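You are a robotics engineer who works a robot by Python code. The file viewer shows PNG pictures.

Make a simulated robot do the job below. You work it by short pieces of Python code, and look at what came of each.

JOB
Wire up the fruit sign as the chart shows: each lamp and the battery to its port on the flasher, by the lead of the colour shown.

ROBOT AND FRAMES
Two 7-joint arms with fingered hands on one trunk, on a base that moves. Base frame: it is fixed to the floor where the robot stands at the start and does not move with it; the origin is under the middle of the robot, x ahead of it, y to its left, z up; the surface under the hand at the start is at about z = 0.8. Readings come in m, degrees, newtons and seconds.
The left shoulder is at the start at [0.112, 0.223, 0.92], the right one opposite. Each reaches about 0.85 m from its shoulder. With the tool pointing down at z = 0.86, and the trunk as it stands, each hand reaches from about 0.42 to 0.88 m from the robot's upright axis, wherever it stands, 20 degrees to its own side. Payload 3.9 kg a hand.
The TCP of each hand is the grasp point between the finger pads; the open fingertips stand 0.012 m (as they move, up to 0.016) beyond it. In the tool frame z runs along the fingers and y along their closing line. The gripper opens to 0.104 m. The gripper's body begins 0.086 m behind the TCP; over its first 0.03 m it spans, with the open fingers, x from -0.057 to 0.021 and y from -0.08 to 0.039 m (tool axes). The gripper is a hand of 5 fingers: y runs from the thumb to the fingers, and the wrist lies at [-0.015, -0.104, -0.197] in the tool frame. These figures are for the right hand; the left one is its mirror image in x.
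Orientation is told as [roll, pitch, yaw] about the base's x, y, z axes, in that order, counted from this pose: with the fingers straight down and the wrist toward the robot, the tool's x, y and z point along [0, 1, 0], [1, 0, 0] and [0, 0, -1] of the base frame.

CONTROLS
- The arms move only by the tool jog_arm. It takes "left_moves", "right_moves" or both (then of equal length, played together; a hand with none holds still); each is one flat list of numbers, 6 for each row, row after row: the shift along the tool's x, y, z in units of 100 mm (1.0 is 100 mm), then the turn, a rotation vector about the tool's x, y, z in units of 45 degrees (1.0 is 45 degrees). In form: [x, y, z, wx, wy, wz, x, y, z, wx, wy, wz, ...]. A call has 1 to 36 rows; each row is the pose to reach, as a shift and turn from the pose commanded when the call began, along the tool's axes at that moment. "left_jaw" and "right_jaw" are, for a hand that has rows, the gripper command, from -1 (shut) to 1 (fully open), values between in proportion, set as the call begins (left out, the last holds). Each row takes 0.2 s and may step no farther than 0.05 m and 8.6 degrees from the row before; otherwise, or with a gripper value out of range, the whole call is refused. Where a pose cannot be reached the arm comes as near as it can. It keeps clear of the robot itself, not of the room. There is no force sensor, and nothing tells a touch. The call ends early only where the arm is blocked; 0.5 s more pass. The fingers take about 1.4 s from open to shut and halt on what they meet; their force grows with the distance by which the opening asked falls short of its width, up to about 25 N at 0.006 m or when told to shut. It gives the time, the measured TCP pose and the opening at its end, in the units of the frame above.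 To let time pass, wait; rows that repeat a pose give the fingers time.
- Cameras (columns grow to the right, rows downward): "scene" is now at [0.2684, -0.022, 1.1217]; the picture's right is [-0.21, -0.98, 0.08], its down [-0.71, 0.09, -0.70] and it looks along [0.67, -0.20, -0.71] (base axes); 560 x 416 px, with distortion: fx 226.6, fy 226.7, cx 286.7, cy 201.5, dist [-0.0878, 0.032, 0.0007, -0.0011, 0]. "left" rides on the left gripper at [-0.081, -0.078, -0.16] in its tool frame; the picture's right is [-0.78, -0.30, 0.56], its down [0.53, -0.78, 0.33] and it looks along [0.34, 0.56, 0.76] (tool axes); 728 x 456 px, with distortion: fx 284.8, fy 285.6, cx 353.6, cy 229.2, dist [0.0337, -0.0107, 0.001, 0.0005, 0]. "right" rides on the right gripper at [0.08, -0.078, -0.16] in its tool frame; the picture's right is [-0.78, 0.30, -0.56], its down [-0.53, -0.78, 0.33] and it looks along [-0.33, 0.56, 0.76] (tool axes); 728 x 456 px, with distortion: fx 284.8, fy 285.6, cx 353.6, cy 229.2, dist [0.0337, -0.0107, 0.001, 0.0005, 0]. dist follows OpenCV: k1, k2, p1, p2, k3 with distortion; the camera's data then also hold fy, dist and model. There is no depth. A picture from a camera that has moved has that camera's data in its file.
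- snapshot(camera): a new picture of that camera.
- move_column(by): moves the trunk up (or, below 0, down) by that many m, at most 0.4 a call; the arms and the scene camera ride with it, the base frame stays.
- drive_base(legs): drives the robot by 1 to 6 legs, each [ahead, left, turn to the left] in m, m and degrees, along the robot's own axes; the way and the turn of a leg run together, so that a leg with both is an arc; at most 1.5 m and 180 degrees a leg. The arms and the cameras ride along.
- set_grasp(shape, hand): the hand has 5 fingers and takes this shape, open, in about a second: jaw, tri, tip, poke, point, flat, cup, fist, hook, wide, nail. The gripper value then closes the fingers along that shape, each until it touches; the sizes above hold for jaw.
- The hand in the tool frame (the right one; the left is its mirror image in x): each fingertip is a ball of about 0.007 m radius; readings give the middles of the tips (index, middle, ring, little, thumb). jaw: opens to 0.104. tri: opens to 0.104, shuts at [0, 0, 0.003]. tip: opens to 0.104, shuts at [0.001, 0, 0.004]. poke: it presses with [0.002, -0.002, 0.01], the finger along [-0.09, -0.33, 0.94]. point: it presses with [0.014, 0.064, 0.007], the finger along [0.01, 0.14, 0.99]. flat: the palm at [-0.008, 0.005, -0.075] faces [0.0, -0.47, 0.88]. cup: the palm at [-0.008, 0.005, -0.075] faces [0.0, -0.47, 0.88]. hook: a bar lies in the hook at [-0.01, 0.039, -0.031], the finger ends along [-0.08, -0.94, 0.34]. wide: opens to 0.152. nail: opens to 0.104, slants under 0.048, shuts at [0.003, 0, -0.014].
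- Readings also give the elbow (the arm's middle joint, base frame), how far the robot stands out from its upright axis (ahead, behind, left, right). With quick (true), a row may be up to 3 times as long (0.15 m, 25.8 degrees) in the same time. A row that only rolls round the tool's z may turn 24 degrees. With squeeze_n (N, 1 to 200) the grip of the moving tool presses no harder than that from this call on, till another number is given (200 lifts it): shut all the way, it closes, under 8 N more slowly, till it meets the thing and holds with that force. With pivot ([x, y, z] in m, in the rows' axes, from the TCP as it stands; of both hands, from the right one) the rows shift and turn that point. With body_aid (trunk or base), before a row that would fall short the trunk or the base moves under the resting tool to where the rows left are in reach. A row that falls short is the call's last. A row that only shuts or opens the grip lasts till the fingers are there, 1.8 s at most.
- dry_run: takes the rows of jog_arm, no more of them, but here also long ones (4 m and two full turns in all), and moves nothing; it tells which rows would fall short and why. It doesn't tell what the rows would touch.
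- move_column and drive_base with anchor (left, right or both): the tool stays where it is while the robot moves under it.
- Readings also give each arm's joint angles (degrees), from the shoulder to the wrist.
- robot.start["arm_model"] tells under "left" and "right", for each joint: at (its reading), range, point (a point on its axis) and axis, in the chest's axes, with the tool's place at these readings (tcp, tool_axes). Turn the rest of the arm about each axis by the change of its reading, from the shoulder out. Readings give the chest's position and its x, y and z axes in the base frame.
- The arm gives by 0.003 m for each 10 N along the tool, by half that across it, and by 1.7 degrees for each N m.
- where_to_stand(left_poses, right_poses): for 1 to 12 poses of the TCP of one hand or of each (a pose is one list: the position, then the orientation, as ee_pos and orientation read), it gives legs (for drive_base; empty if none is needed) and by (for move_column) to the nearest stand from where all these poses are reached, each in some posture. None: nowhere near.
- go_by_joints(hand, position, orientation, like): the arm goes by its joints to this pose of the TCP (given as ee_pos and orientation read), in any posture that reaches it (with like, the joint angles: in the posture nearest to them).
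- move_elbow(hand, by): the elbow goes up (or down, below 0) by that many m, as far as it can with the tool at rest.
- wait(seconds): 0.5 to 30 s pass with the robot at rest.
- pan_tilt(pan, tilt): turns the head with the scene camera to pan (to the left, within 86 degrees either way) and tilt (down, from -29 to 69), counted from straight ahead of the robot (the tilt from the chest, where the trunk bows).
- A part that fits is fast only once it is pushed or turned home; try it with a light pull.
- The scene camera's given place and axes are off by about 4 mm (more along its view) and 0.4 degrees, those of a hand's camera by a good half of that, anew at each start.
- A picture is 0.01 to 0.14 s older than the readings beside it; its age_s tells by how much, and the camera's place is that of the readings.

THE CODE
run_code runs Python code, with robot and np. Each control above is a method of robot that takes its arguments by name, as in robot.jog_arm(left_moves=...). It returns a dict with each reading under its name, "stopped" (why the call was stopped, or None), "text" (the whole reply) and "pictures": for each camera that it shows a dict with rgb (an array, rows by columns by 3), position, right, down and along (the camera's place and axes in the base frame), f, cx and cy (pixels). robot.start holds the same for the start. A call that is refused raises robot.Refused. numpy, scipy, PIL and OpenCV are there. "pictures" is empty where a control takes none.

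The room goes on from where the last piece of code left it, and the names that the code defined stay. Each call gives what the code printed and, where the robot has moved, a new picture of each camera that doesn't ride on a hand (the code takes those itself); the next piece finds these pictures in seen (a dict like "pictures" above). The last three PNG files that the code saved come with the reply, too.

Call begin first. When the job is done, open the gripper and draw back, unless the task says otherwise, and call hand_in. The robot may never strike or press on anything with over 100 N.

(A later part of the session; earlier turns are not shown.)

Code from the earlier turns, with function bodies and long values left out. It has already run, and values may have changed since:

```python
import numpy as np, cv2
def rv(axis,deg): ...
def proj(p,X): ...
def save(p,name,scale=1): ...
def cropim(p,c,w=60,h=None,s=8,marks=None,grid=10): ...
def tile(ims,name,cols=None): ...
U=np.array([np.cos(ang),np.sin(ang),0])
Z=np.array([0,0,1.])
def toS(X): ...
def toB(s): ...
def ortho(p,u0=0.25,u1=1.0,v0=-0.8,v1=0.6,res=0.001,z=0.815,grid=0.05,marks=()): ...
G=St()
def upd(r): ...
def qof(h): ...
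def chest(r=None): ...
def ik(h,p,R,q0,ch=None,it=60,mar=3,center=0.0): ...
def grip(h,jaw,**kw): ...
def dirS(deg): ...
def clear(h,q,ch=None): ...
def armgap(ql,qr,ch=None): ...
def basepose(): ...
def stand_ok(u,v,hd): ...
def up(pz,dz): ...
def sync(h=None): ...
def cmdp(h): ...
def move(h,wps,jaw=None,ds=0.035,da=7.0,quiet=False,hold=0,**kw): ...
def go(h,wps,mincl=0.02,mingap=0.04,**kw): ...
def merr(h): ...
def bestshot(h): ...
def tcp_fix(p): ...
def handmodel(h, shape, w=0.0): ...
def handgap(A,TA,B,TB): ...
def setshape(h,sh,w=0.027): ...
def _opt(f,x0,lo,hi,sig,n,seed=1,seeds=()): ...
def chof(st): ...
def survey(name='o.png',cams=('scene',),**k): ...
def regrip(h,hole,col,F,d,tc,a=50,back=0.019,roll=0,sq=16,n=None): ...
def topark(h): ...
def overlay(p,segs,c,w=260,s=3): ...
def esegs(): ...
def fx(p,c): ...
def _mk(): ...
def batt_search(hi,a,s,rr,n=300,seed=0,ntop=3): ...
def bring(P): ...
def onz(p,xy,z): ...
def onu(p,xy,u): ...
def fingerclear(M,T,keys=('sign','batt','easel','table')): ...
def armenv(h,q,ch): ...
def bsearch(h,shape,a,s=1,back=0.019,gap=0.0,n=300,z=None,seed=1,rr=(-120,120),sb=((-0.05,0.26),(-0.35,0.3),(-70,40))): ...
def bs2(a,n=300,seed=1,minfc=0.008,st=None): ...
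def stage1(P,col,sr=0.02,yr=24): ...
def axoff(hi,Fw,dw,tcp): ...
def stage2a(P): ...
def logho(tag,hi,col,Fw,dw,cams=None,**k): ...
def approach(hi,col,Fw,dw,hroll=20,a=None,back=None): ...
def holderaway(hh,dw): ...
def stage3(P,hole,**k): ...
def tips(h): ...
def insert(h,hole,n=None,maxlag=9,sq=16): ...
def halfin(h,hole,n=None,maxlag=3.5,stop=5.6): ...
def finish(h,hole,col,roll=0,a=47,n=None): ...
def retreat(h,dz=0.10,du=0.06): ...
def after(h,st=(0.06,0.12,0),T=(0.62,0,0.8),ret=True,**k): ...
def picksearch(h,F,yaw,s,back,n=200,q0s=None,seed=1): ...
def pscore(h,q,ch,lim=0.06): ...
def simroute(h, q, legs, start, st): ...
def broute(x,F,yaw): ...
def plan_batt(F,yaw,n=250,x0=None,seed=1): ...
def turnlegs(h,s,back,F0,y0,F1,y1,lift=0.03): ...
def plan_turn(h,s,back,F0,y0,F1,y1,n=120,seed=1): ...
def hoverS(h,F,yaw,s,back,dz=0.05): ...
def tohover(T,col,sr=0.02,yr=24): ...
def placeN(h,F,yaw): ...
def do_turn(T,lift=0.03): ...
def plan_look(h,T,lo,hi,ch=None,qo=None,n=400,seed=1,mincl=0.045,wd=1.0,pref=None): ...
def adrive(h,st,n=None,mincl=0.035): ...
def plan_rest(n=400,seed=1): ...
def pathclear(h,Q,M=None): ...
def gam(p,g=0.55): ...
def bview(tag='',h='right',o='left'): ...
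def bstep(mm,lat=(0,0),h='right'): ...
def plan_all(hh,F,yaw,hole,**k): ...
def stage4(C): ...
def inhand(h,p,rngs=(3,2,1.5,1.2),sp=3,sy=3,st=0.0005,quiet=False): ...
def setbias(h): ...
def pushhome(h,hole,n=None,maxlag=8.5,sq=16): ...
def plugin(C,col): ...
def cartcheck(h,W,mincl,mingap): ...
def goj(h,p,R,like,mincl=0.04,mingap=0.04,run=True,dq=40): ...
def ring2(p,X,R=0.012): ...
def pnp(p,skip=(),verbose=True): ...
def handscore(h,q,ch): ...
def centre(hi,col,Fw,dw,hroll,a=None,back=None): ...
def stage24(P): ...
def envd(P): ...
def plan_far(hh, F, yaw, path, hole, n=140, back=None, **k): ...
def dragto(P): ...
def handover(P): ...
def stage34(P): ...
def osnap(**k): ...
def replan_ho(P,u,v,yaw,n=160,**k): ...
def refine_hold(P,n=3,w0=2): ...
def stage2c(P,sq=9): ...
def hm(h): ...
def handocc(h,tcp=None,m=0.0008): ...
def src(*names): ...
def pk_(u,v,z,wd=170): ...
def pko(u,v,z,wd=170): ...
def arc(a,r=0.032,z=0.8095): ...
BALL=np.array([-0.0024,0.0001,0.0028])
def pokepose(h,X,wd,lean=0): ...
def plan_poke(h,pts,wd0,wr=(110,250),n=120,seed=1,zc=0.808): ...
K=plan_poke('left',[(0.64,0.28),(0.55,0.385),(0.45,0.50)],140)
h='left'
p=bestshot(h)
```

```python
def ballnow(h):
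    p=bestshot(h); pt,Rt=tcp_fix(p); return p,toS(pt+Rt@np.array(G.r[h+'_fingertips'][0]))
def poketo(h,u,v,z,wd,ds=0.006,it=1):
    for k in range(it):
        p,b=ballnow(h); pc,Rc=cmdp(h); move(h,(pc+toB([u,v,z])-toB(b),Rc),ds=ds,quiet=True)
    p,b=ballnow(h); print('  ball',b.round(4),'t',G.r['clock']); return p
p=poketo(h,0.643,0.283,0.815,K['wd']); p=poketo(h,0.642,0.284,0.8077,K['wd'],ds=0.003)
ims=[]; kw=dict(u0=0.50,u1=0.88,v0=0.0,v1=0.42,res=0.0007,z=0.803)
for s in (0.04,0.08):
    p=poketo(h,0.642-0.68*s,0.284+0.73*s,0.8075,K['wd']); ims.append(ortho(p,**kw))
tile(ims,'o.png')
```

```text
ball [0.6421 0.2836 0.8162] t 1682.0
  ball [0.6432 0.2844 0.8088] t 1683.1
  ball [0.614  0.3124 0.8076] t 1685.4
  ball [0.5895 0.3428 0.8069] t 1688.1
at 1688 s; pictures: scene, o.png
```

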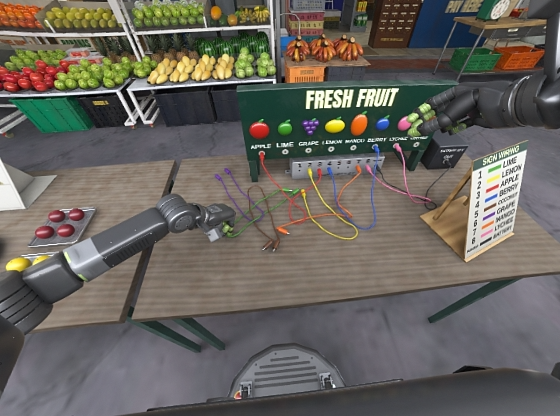

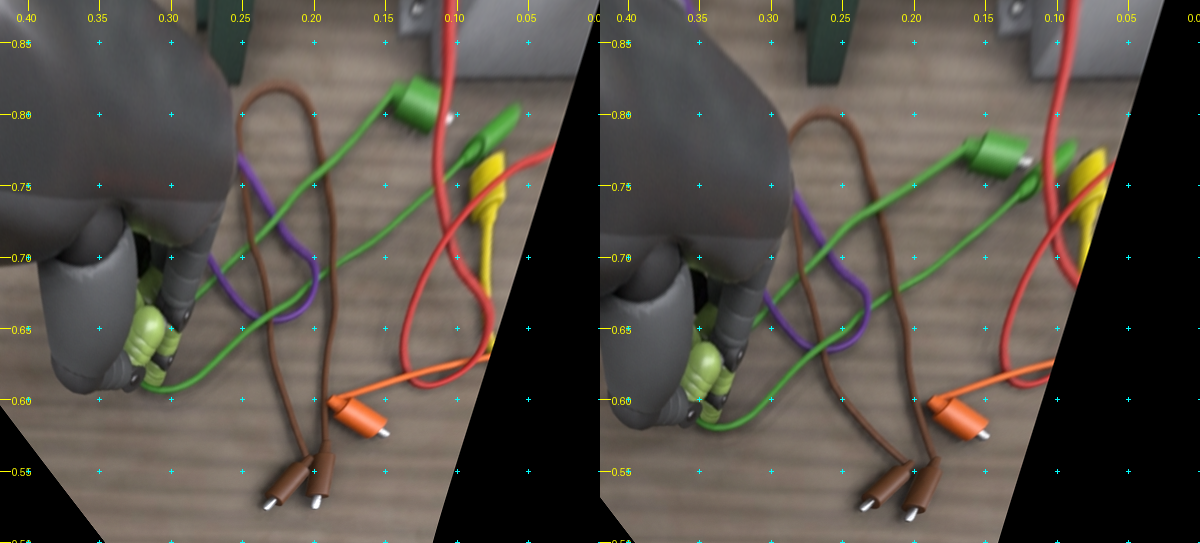

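```python
src('handmodel','handgap','_caps','hm','bring','spheres','armgap','pathclear','stand_ok','selfd','armclear','armenv')
p=bestshot('left'); tile([ortho(p,u0=0.48,u1=0.85,v0=0.03,v1=0.40,res=0.0004,z=0.803)],'o.png')
survey(name='s.png',u0=0.40,u1=0.98,v0=-0.1,v1=0.55,res=0.0007)
```

```text
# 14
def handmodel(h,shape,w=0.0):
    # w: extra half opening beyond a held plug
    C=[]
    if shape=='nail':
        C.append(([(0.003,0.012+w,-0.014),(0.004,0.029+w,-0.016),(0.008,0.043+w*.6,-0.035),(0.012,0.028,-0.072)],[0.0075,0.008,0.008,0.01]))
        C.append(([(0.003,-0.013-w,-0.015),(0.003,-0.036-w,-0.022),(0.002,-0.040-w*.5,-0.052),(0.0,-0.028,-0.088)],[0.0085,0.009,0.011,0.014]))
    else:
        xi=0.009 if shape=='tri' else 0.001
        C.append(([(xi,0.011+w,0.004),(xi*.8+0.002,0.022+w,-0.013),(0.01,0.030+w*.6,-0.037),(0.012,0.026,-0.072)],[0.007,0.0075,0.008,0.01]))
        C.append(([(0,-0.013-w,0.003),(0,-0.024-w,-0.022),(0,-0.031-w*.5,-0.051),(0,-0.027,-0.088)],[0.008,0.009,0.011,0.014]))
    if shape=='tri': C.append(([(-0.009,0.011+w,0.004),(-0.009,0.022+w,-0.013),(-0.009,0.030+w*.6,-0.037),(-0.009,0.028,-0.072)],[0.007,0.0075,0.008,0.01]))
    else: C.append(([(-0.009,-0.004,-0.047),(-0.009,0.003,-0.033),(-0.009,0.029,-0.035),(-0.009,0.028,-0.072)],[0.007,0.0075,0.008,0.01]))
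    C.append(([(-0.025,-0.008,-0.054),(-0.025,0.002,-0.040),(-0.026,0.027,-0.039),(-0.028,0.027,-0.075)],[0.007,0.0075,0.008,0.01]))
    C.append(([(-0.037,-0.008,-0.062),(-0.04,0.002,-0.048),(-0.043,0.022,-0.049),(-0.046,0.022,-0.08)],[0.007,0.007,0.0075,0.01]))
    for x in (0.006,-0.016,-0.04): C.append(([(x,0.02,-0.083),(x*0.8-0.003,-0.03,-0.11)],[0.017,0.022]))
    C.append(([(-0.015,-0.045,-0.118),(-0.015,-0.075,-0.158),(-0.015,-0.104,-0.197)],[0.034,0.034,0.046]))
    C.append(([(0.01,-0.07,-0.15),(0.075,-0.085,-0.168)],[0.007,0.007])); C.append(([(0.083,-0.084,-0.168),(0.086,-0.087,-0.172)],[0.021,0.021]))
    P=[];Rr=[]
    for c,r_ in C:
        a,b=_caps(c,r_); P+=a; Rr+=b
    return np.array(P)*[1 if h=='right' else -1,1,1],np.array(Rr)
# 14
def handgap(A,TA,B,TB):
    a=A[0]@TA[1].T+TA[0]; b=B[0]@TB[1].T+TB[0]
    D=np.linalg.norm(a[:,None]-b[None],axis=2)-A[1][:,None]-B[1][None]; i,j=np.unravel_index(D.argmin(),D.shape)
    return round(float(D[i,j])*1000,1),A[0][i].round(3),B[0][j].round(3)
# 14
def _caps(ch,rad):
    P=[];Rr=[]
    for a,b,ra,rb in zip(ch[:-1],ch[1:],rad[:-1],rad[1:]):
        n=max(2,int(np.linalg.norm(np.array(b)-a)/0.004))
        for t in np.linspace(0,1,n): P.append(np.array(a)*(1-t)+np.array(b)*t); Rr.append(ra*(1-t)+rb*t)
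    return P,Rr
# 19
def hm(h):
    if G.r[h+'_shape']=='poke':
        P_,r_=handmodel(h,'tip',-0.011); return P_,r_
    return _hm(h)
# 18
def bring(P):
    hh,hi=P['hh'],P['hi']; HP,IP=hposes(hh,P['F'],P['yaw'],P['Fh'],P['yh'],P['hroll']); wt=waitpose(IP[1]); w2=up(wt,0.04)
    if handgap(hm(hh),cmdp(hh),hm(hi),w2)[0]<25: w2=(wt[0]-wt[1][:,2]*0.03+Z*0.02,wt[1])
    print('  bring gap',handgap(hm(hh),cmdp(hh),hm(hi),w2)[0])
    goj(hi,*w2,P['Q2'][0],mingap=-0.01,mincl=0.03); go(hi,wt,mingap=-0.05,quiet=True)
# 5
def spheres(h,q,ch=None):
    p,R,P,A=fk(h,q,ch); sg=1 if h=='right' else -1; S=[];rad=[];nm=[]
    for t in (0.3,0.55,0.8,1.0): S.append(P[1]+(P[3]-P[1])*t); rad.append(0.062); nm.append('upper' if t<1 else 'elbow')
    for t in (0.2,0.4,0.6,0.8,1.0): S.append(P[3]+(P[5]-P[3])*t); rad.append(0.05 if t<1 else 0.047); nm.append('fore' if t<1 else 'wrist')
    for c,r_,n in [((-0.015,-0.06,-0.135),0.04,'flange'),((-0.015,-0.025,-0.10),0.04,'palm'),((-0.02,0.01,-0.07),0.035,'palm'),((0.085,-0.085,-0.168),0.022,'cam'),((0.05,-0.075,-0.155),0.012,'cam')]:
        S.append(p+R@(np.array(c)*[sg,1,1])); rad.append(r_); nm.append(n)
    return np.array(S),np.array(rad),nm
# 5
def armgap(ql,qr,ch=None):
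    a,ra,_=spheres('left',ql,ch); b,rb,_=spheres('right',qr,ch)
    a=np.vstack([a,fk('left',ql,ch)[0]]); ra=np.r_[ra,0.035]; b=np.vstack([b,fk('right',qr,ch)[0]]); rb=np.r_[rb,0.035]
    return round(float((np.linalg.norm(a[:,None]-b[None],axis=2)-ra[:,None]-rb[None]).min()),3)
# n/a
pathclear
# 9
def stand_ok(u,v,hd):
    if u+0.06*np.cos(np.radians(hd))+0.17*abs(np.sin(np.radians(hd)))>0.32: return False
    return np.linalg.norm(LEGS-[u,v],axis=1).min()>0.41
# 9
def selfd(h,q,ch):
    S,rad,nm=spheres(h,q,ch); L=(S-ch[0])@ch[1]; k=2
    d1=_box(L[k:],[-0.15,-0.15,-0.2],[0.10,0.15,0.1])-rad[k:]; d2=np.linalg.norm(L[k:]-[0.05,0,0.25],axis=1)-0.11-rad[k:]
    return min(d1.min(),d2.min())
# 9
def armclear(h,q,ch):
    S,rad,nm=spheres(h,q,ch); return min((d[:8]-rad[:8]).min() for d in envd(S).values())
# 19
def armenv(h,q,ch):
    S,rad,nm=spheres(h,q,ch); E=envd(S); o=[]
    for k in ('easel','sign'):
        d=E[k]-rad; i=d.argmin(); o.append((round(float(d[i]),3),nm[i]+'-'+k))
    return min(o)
at 1689 s; pictures: o.png, s.png
```

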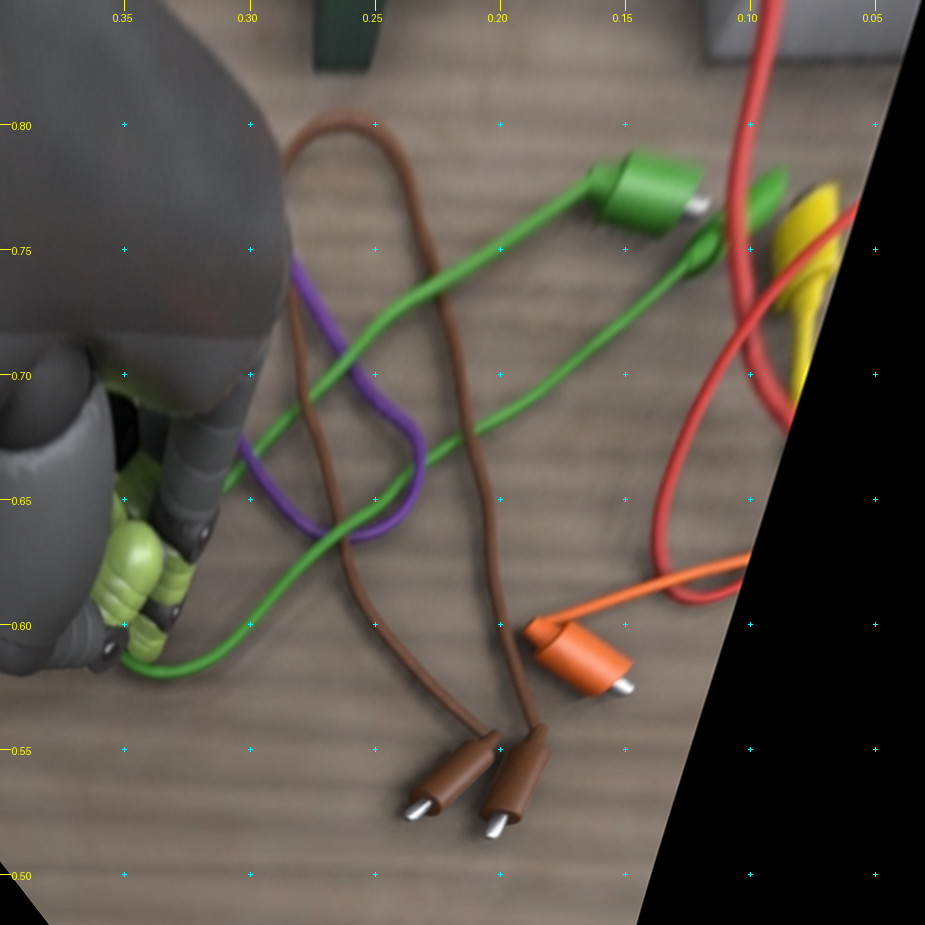

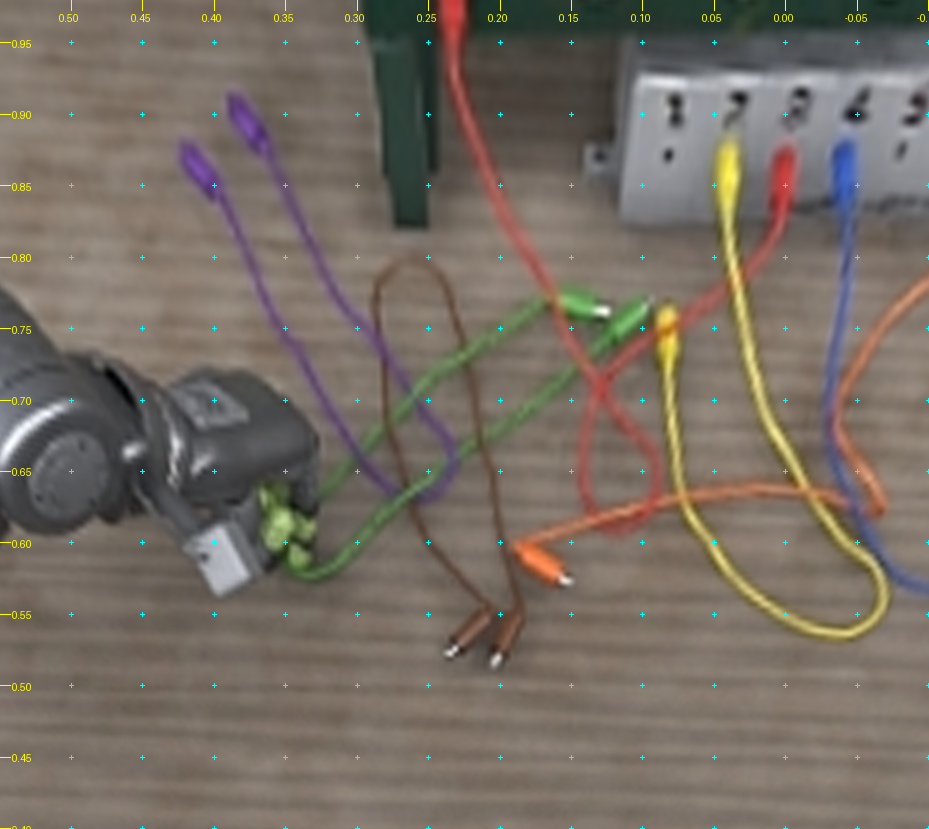

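```python
MP={k:handmodel(k,'tip',-0.011) for k in ('left','right')}
ch=chest(); X=toB([0.672,0.252,0.808])
for wd in (-90,-105,-120,-135,-150):
    for lean in (0,15):
        T=pokepose('right',X,wd,lean); best=None
        for like in ([60,30,-70,80,50,-50,15],[50,20,-60,70,20,-70,60],[60,40,-50,70,70,-60,-20],[70,20,-80,60,30,-60,30]):
            q,e=ik('right',*T,like,mar=6)
            s=pscore('right',q,ch) if e<1e-3 else -1-e
            if best is None or s>best[0]: best=(s,q)
        print(wd,lean,round(best[0],2),best[1].round(0),handgap(MP['left'],cmdp('left'),MP['right'],T)[0],armgap(qof('left'),best[1]),clear('right',best[1]))
```

```text
-90 0 -1.0 [ 70. -12. -57.   8.  89. -65. -84.] 53.6 0.055 (0.069, 'wrist-sign')
-90 15 -1.0 [ 66.  -8. -50.   8.  99. -67. -96.] 67.6 0.056 (0.071, 'wrist-sign')
-105 0 0.91 [ 65.   1. -73.  38.  90. -53. -51.] 57.3 0.057 (0.076, 'palm-table')
-105 15 1.22 [ 61.   8. -72.  44. 107. -44. -65.] 67.2 0.057 (0.076, 'palm-table')
-120 0 1.54 [ 59.   4. -63.  51.  66. -52. -25.] 62.9 0.057 (0.076, 'palm-table')
-120 15 1.72 [ 59.  14. -75.  60.  84. -31. -31.] 67.6 0.058 (0.076, 'palm-table')
-135 0 1.58 [ 61.   8. -74.  59.  56. -47.   5.] 68.0 0.057 (0.076, 'palm-table')
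-135 15 1.82 [ 55.  15. -73.  69.  46. -31.  11.] 67.7 0.057 (0.076, 'palm-table')
-150 0 1.63 [ 59.   7. -73.  63.  39. -52.  29.] 58.2 0.053 (0.076, 'palm-table')
-150 15 1.92 [ 50.  13. -70.  74.  20. -42.  39.] 50.4 0.051 (0.076, 'palm-table')
at 1689 s; pictures: none, as the robot has not moved
```

```python
h='right'; upd(robot.set_grasp(shape='poke',hand='right')); sync(); grip(h,-1); print(G.r['right_fingertips'][0])
wdr=-125
T=pokepose(h,toB([0.655,0.225,0.93]),wdr,5)
goj(h,*T,[62,12,-65,62,66,-52,-15],mingap=0.03)
go(h,pokepose(h,toB([0.672,0.250,0.835]),wdr,5),mingap=0.03)
p,b=ballnow(h); print(b)
tile([ortho(p,u0=0.58,u1=0.80,v0=0.14,v1=0.36,res=0.0004,z=0.805),ortho(bestshot('left'),u0=0.58,u1=0.80,v0=0.14,v1=0.36,res=0.0004,z=0.805)],'o.png')
```

```text
[0.0021, 0.0009, 0.0031]
  reach right [ 63.  18. -61.  78.  63. -60.  -5.] ((0.0906, 'sign'), 0.079, 14) elbow off 0.009
    at [0.656 0.227 0.931] [ 62.  17. -60.  79.  62. -60.  -4.] t 1696.4
right at [0.6747 0.2497 0.8385] err [0.9 1.4 0.7] 0.3 q [ 58.  10. -63.  62.  61. -49. -14.] open 0.0002 t 1697.9
[0.6729 0.253  0.8354]
at 1698 s; pictures: scene, o.png
```

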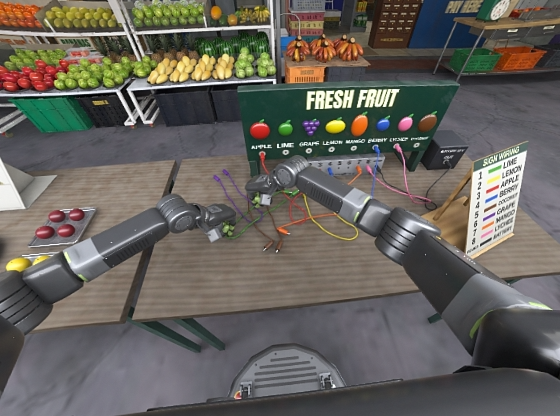

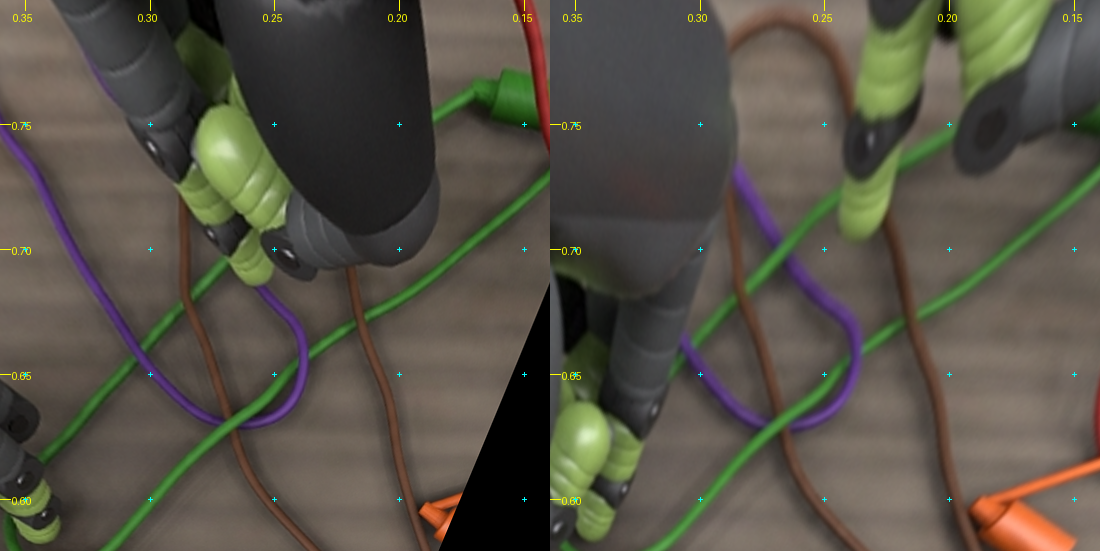

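```python
poketo('right',0.665,0.259,0.815,wdr); poketo('right',0.665,0.259,0.8075,wdr,ds=0.003)
ims=[]; kw=dict(u0=0.50,u1=0.84,v0=0.06,v1=0.44,res=0.0007,z=0.805)
for s in (0.11,0.14):
    p=poketo('left',0.642-0.68*s,0.284+0.73*s,0.8075,K['wd'],ds=0.004); ims+=[ortho(p,**kw),ortho(bestshot('right'),**kw)]
tile(ims,'o.png',cols=2)
```

```text
ball [0.6629 0.2579 0.8135] t 1699.6
  ball [0.6664 0.2583 0.8074] t 1701.3
  ball [0.5561 0.3709 0.8076] t 1703.8
  ball [0.5494 0.385  0.8085] t 1706.0
at 1706 s; pictures: scene, o.png
```

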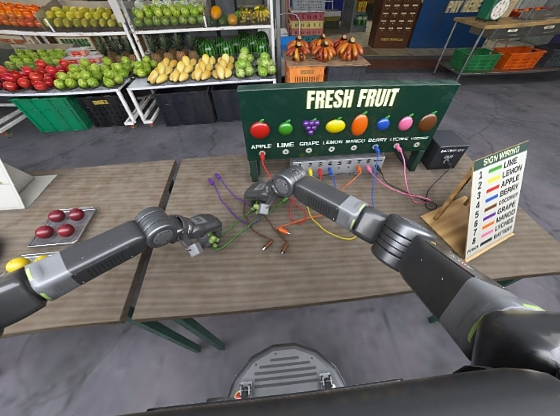

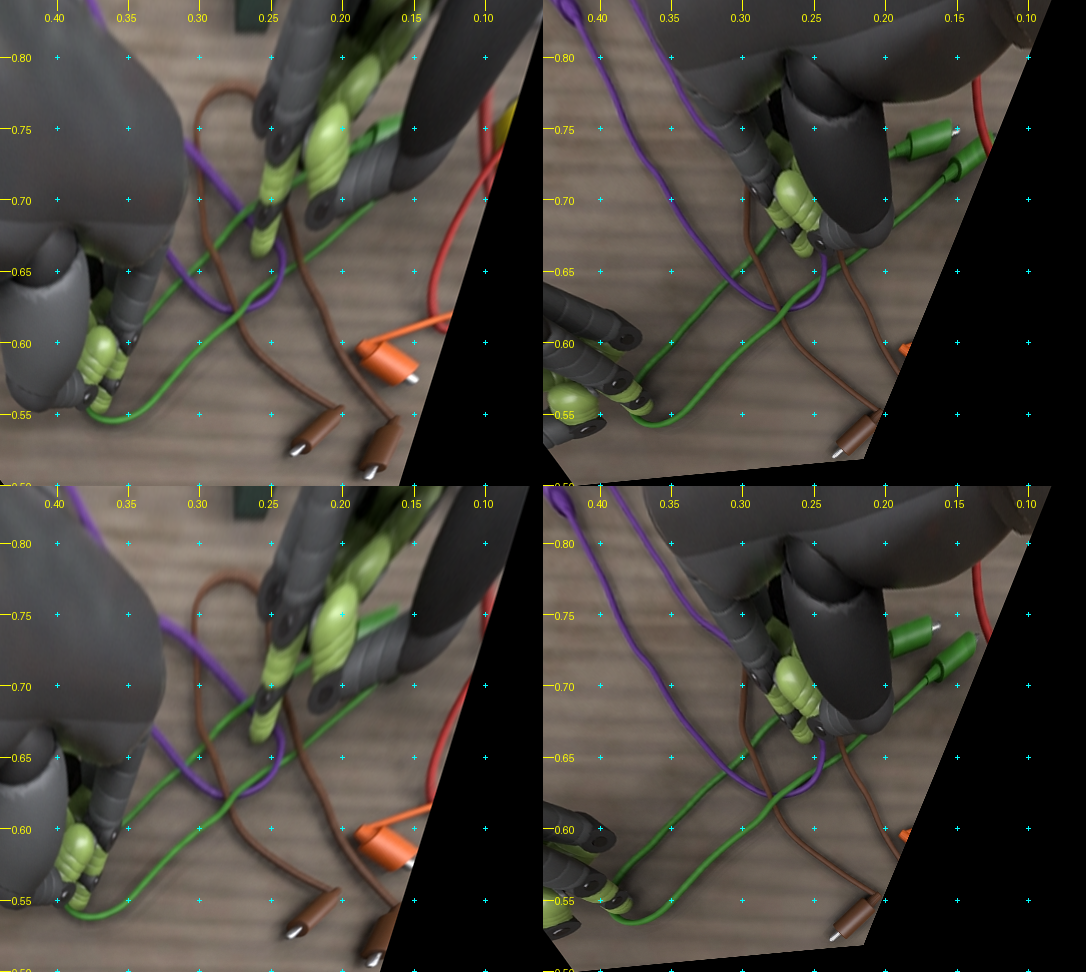

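```python
ims=[]; kw=dict(u0=0.48,u1=0.82,v0=0.10,v1=0.48,res=0.0007,z=0.805)
for s in (0.17,0.20):
    p=poketo('left',0.642-0.68*s,0.284+0.73*s,0.8075,K['wd'],ds=0.004); ims+=[ortho(p,**kw),ortho(bestshot('right'),**kw)]
tile(ims,'o.png',cols=2)
```

```text
ball [0.5253 0.4082 0.8081] t 1710.9
  ball [0.5074 0.4293 0.8072] t 1713.8
at 1714 s; pictures: scene, o.png
```

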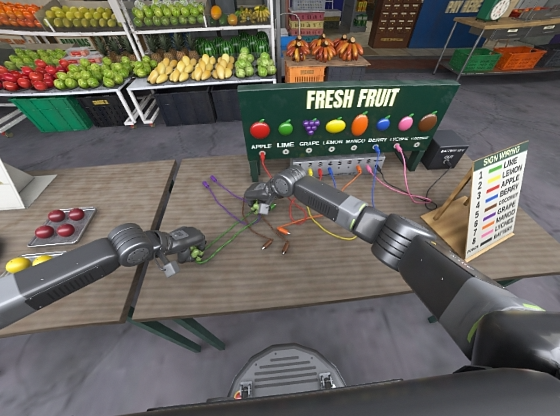

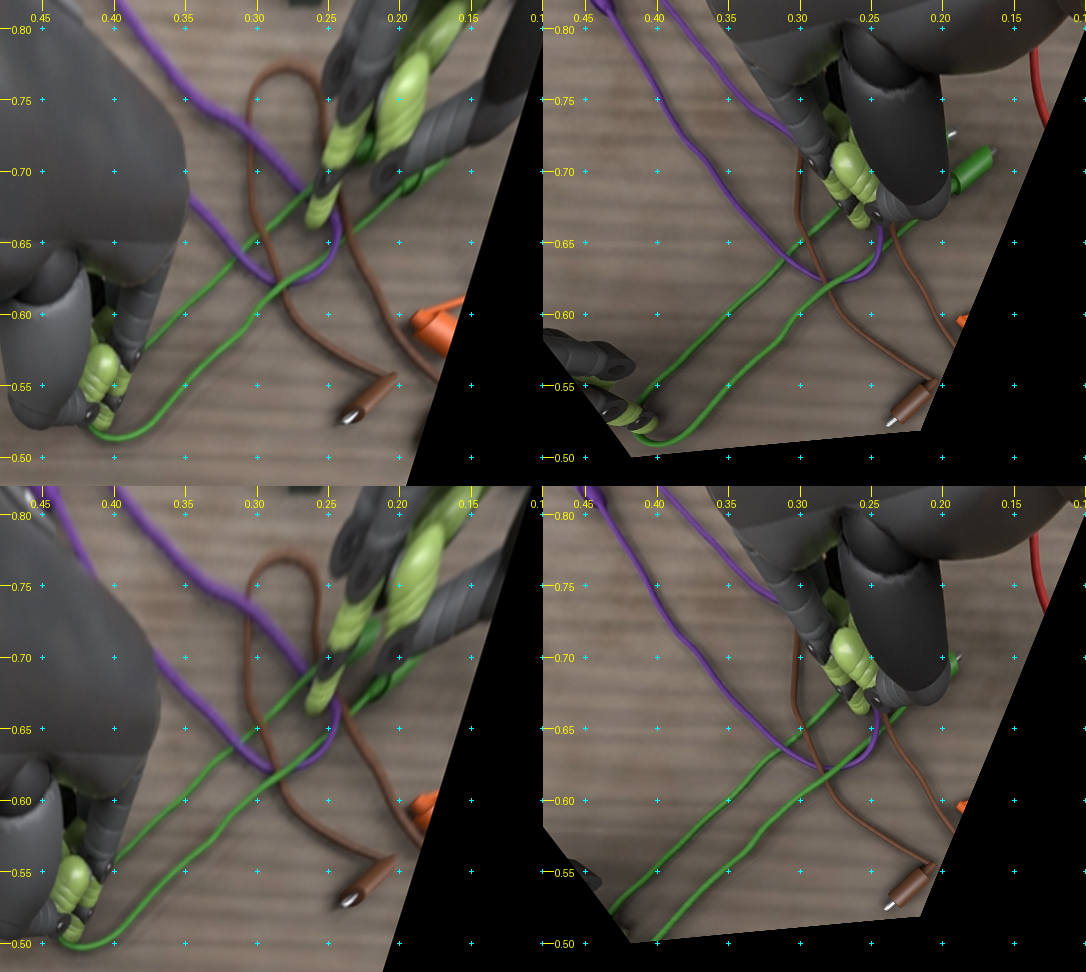

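```python
ims=[]; kw=dict(u0=0.57,u1=0.77,v0=0.16,v1=0.38,res=0.0005,z=0.807)
for s in (0.215,0.23,0.245):
    p=poketo('left',0.642-0.68*s,0.284+0.73*s,0.8075,K['wd'],ds=0.003); ims+=[ortho(p,**kw),ortho(bestshot('right'),**kw)]
    print(merr('left'),G.r['left_fingertips'][0])
tile(ims[0::2]+ims[1::2],'o.png',cols=3); save(p,'c.png')
```

```text
ball [0.4959 0.44   0.8075] t 1718.1
[ 1.  -0.2 -0.3] [-0.0036, -0.0066, 0.0003]
  ball [0.4826 0.4541 0.8082] t 1720.6
[-0.3  0.3 -1.3] [-0.0037, -0.0092, -0.0011]
  ball [0.4811 0.4609 0.8084] t 1722.7
[ 1.5 -0.7  0.6] [-0.0019, -0.0056, 0.0]
at 1723 s; pictures: scene, o.png, c.png
```

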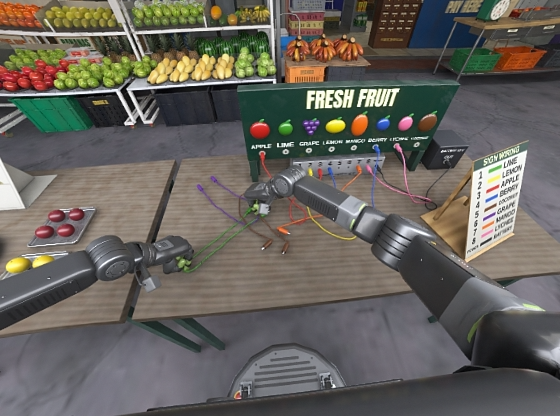

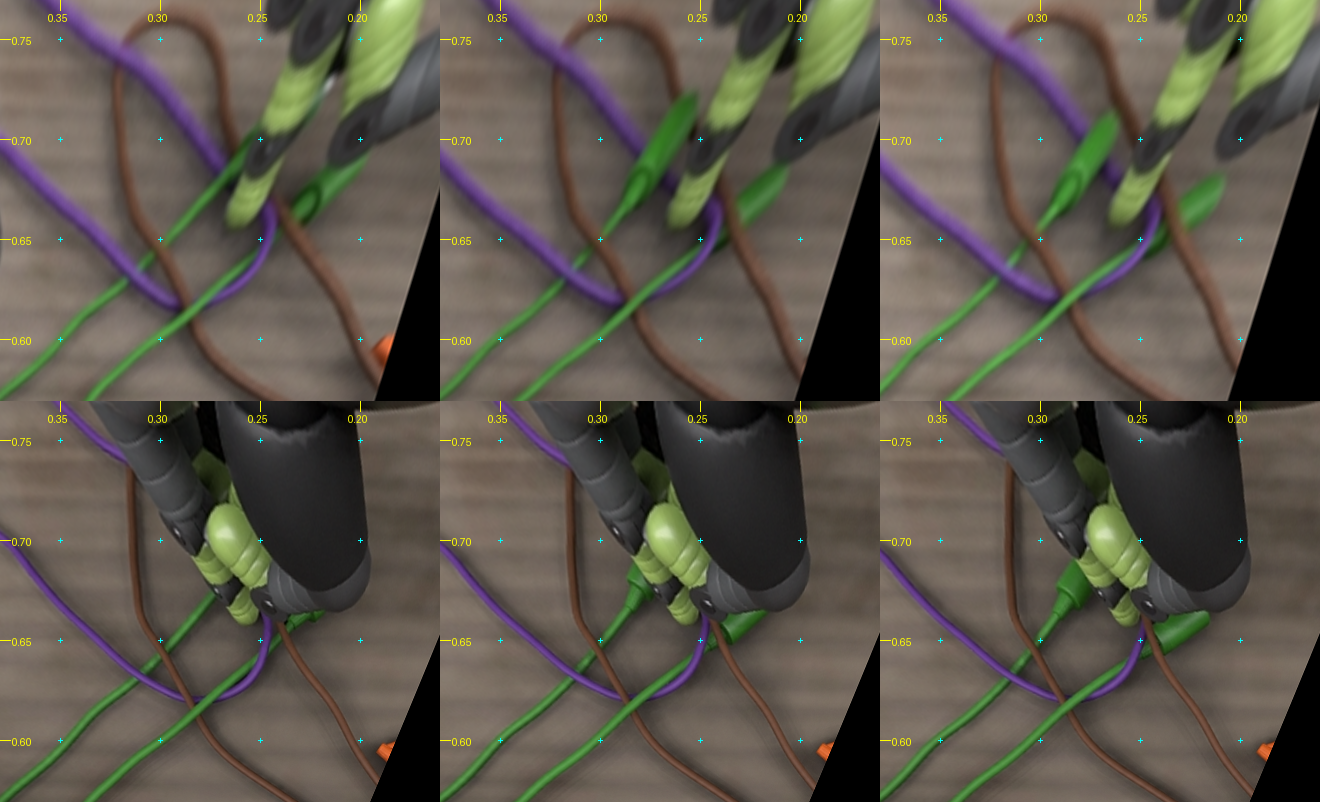

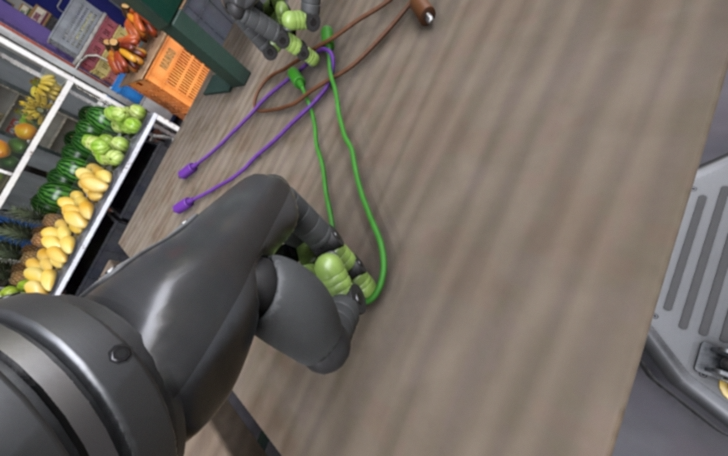

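```python
ims=[]; kw=dict(u0=0.55,u1=0.75,v0=0.19,v1=0.41,res=0.0005,z=0.807)
for u,v in ((0.470,0.475),(0.460,0.488),(0.450,0.501)):
    p=poketo('left',u,v,0.8075,K['wd'],ds=0.003); ims+=[ortho(p,**kw),ortho(bestshot('right'),**kw)]
    print(merr('left'),G.r['left_fingertips'][0],qof('left').round(0))
tile(ims[0::2]+ims[1::2],'o.png',cols=3); save(p,'c.png')
```

```text
ball [0.467  0.475  0.8086] t 1726.9
[ 1.8  0.1 -0.3] [-0.0044, -0.0083, -0.0008] [ 40.  73. -72. 114.  60. -32.   6.]
  ball [0.4589 0.4879 0.8082] t 1729.1
[ 1.  -0.6  0.1] [-0.0041, -0.0088, -0.0012] [ 40.  75. -72. 114.  62. -30.   4.]
  ball [0.4541 0.4982 0.8076] t 1731.5
[ 1.3 -1.4  2. ] [-0.0031, -0.0047, 0.0005] [ 39.  78. -72. 115.  64. -27.   2.]
at 1732 s; pictures: scene, o.png, c.png
```

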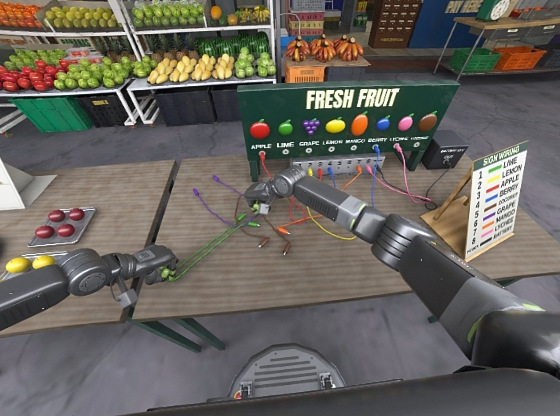

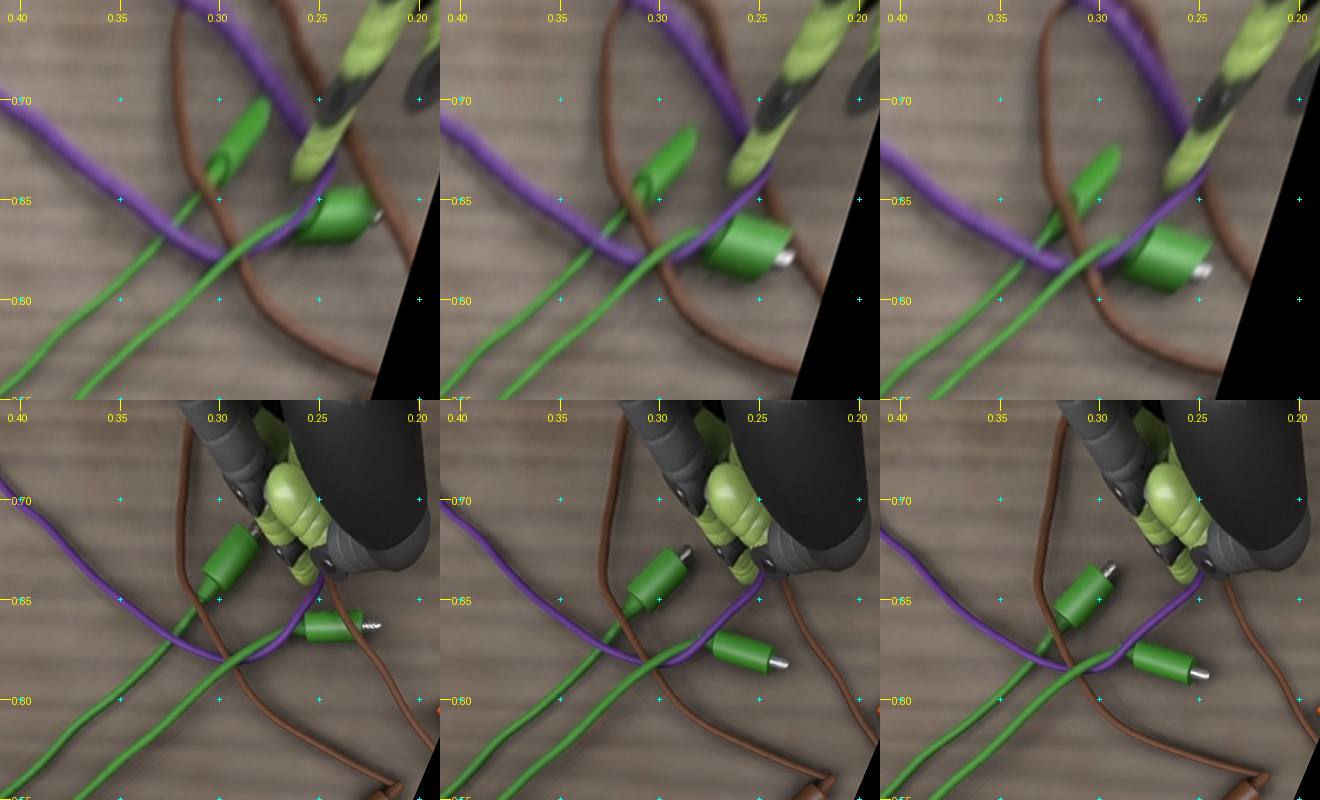

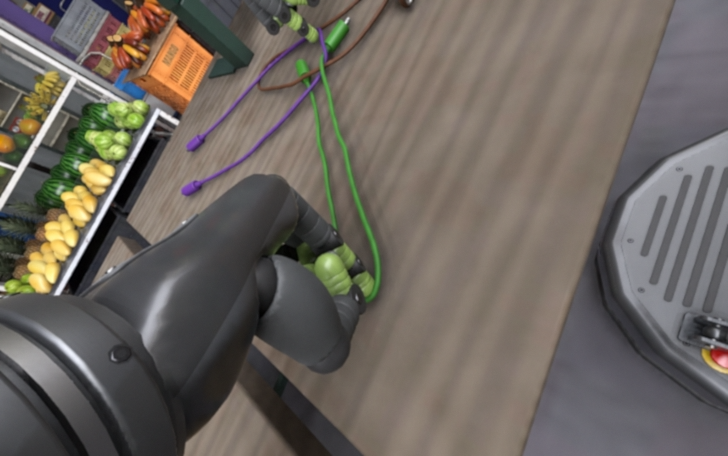

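```python
h='right'
move(h,up(cmdp(h),0.025),ds=0.006,quiet=True); go(h,(cmdp(h)[0]+Z*0.06-U*0.02,cmdp(h)[1]),quiet=True)
setshape(h,'tip',0.020); print(G.r['right_fingertips'],G.r['right_opening'])
def pinchpose(h,X,wd,lean=0):
    y=-dirS(wd); z=-Z; R=np.array([np.cross(y,z),y,z]).T; R=rv(np.cross(Z,dirS(wd)),lean)@R
    return np.array(X)-R@np.array([0.001*(1 if h=='right' else -1),-0.0005,0.0035]),R
go(h,pinchpose(h,toB([0.643,0.268,0.845]),-138))
p=bestshot(h); pl=bestshot('left'); kw=dict(u0=0.57,u1=0.73,v0=0.19,v1=0.37,res=0.0003,z=0.807)
tile([ortho(p,**kw),ortho(pl,**kw)],'o.png'); save(p,'c.png')
```

```text
[[-0.001, 0.0163, 0.0044], [-0.0092, -0.0039, -0.0472], [-0.0247, -0.008, -0.0563], [-0.0353, -0.0079, -0.0622], [-0.0003, -0.0179, 0.0026]] 0.0206
right at [0.6442 0.2662 0.8491] err [ 0.2 -1.4  0.6] 0.1 q [ 57.   8. -66.  72.  43. -58.  15.] open 0.0199 t 1741.1
at 1741 s; pictures: scene, o.png, c.png
```

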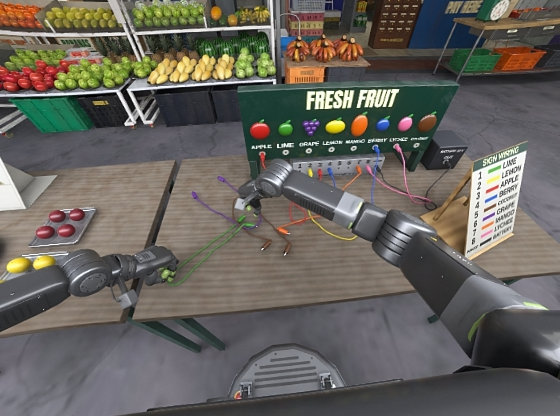

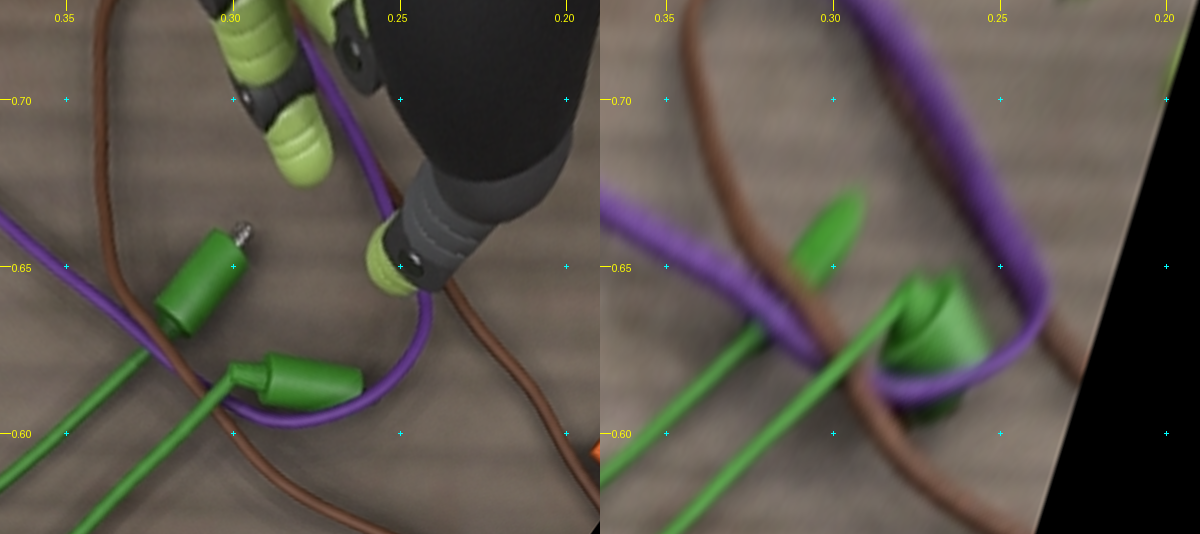

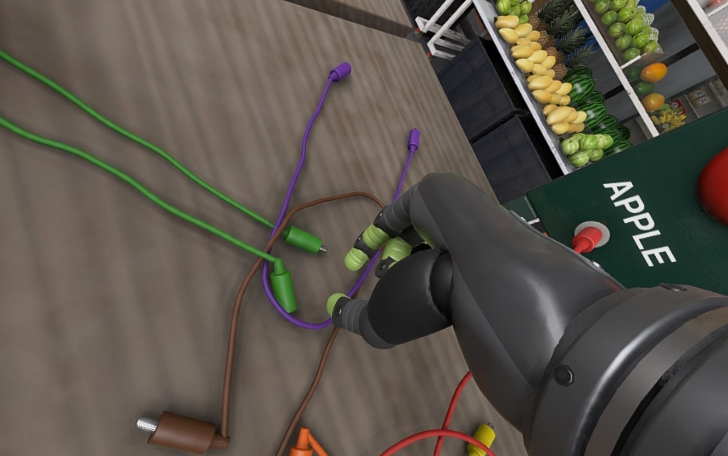

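```python
def tcpto(h,X,R=None,ds=0.006,it=1,g=None):
    g=np.array([0.001*(1 if h=='right' else -1),-0.0005,0.0035]) if g is None else g
    for k in range(it):
        p=bestshot(h); pt,Rt=tcp_fix(p); pc,Rc=cmdp(h); move(h,(pc+toB(X)-(pt+Rt@g),Rc),ds=ds,quiet=True)
    p=bestshot(h); pt,Rt=tcp_fix(p); print('  tips at',toS(pt+Rt@g).round(4),'t',G.r['clock']); return p
go(h,pinchpose(h,toB([0.618,0.336,0.84]),-136),quiet=True)
p=tcpto(h,[0.618,0.336,0.822]); kw=dict(u0=0.56,u1=0.72,v0=0.22,v1=0.40,res=0.0004,z=0.807)
ims=[ortho(p,**kw)]
m=np.array([proj(p,toB([0.606,0.3245,0.808])),proj(p,toB([0.6305,0.348,0.808]))]); print(m)
tile([cropim(p,m.mean(0),140,140,5,marks=m)],'c.png')
```

```text
tips at [0.6186 0.3357 0.8209] t 1744.2
[[326.3051 304.8724]
 [341.9615 263.008 ]]
at 1744 s; pictures: scene, c.png
```

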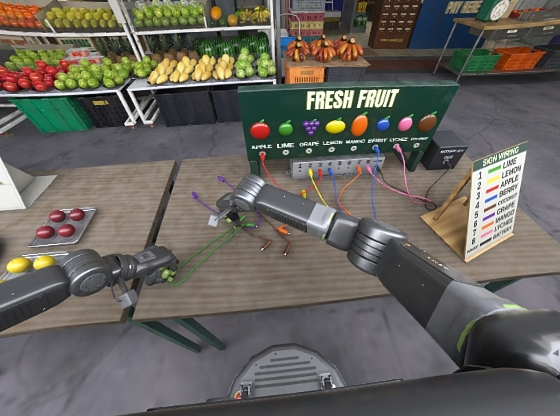

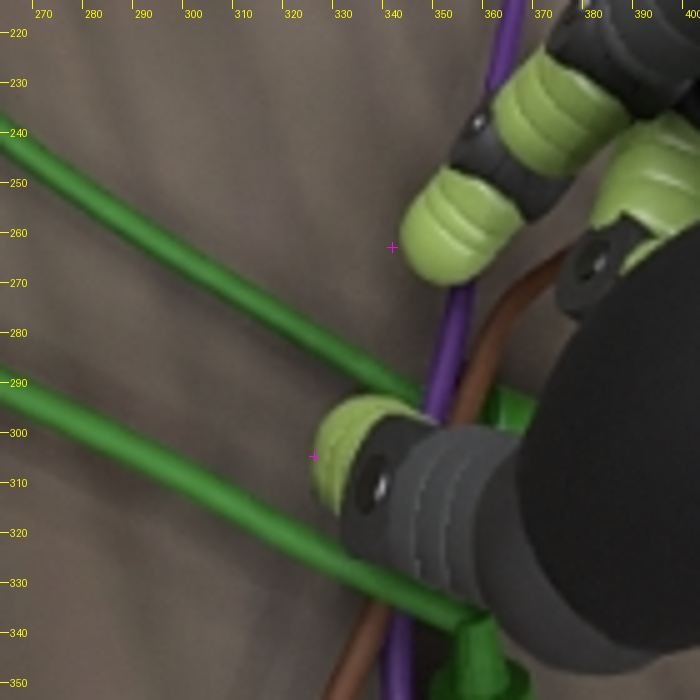

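```python
p=tcpto(h,[0.618,0.336,0.8085],ds=0.003); ims=[]
for s in (0.015,0.03,0.045,0.06):
    p=tcpto(h,[0.618+0.70*s,0.336-0.71*s,0.8085],ds=0.003); ims.append(cropim(p,(340,290),200,200,3,grid=0))
    print(merr(h),G.r['right_opening'])
tile(ims,'c.png',cols=2); tile([ortho(bestshot('left'),u0=0.52,u1=0.78,v0=0.16,v1=0.44,res=0.0005,z=0.807)],'o.png')
```

```text
tips at [0.6155 0.3371 0.809 ] t 1746.1
  tips at [0.6309 0.325  0.8088] t 1748.5
[-1.3  1.2 -0.5] 0.0199
  tips at [0.6382 0.3153 0.8099] t 1750.5
[-2.1  1.9  1. ] 0.0193
  tips at [0.6497 0.3037 0.809 ] t 1752.7
[-1.8  1.5  1.5] 0.0193
  tips at [0.6605 0.2938 0.8087] t 1754.4
[-1.2  1.8  1.8] 0.0201
at 1755 s; pictures: scene, c.png, o.png
```

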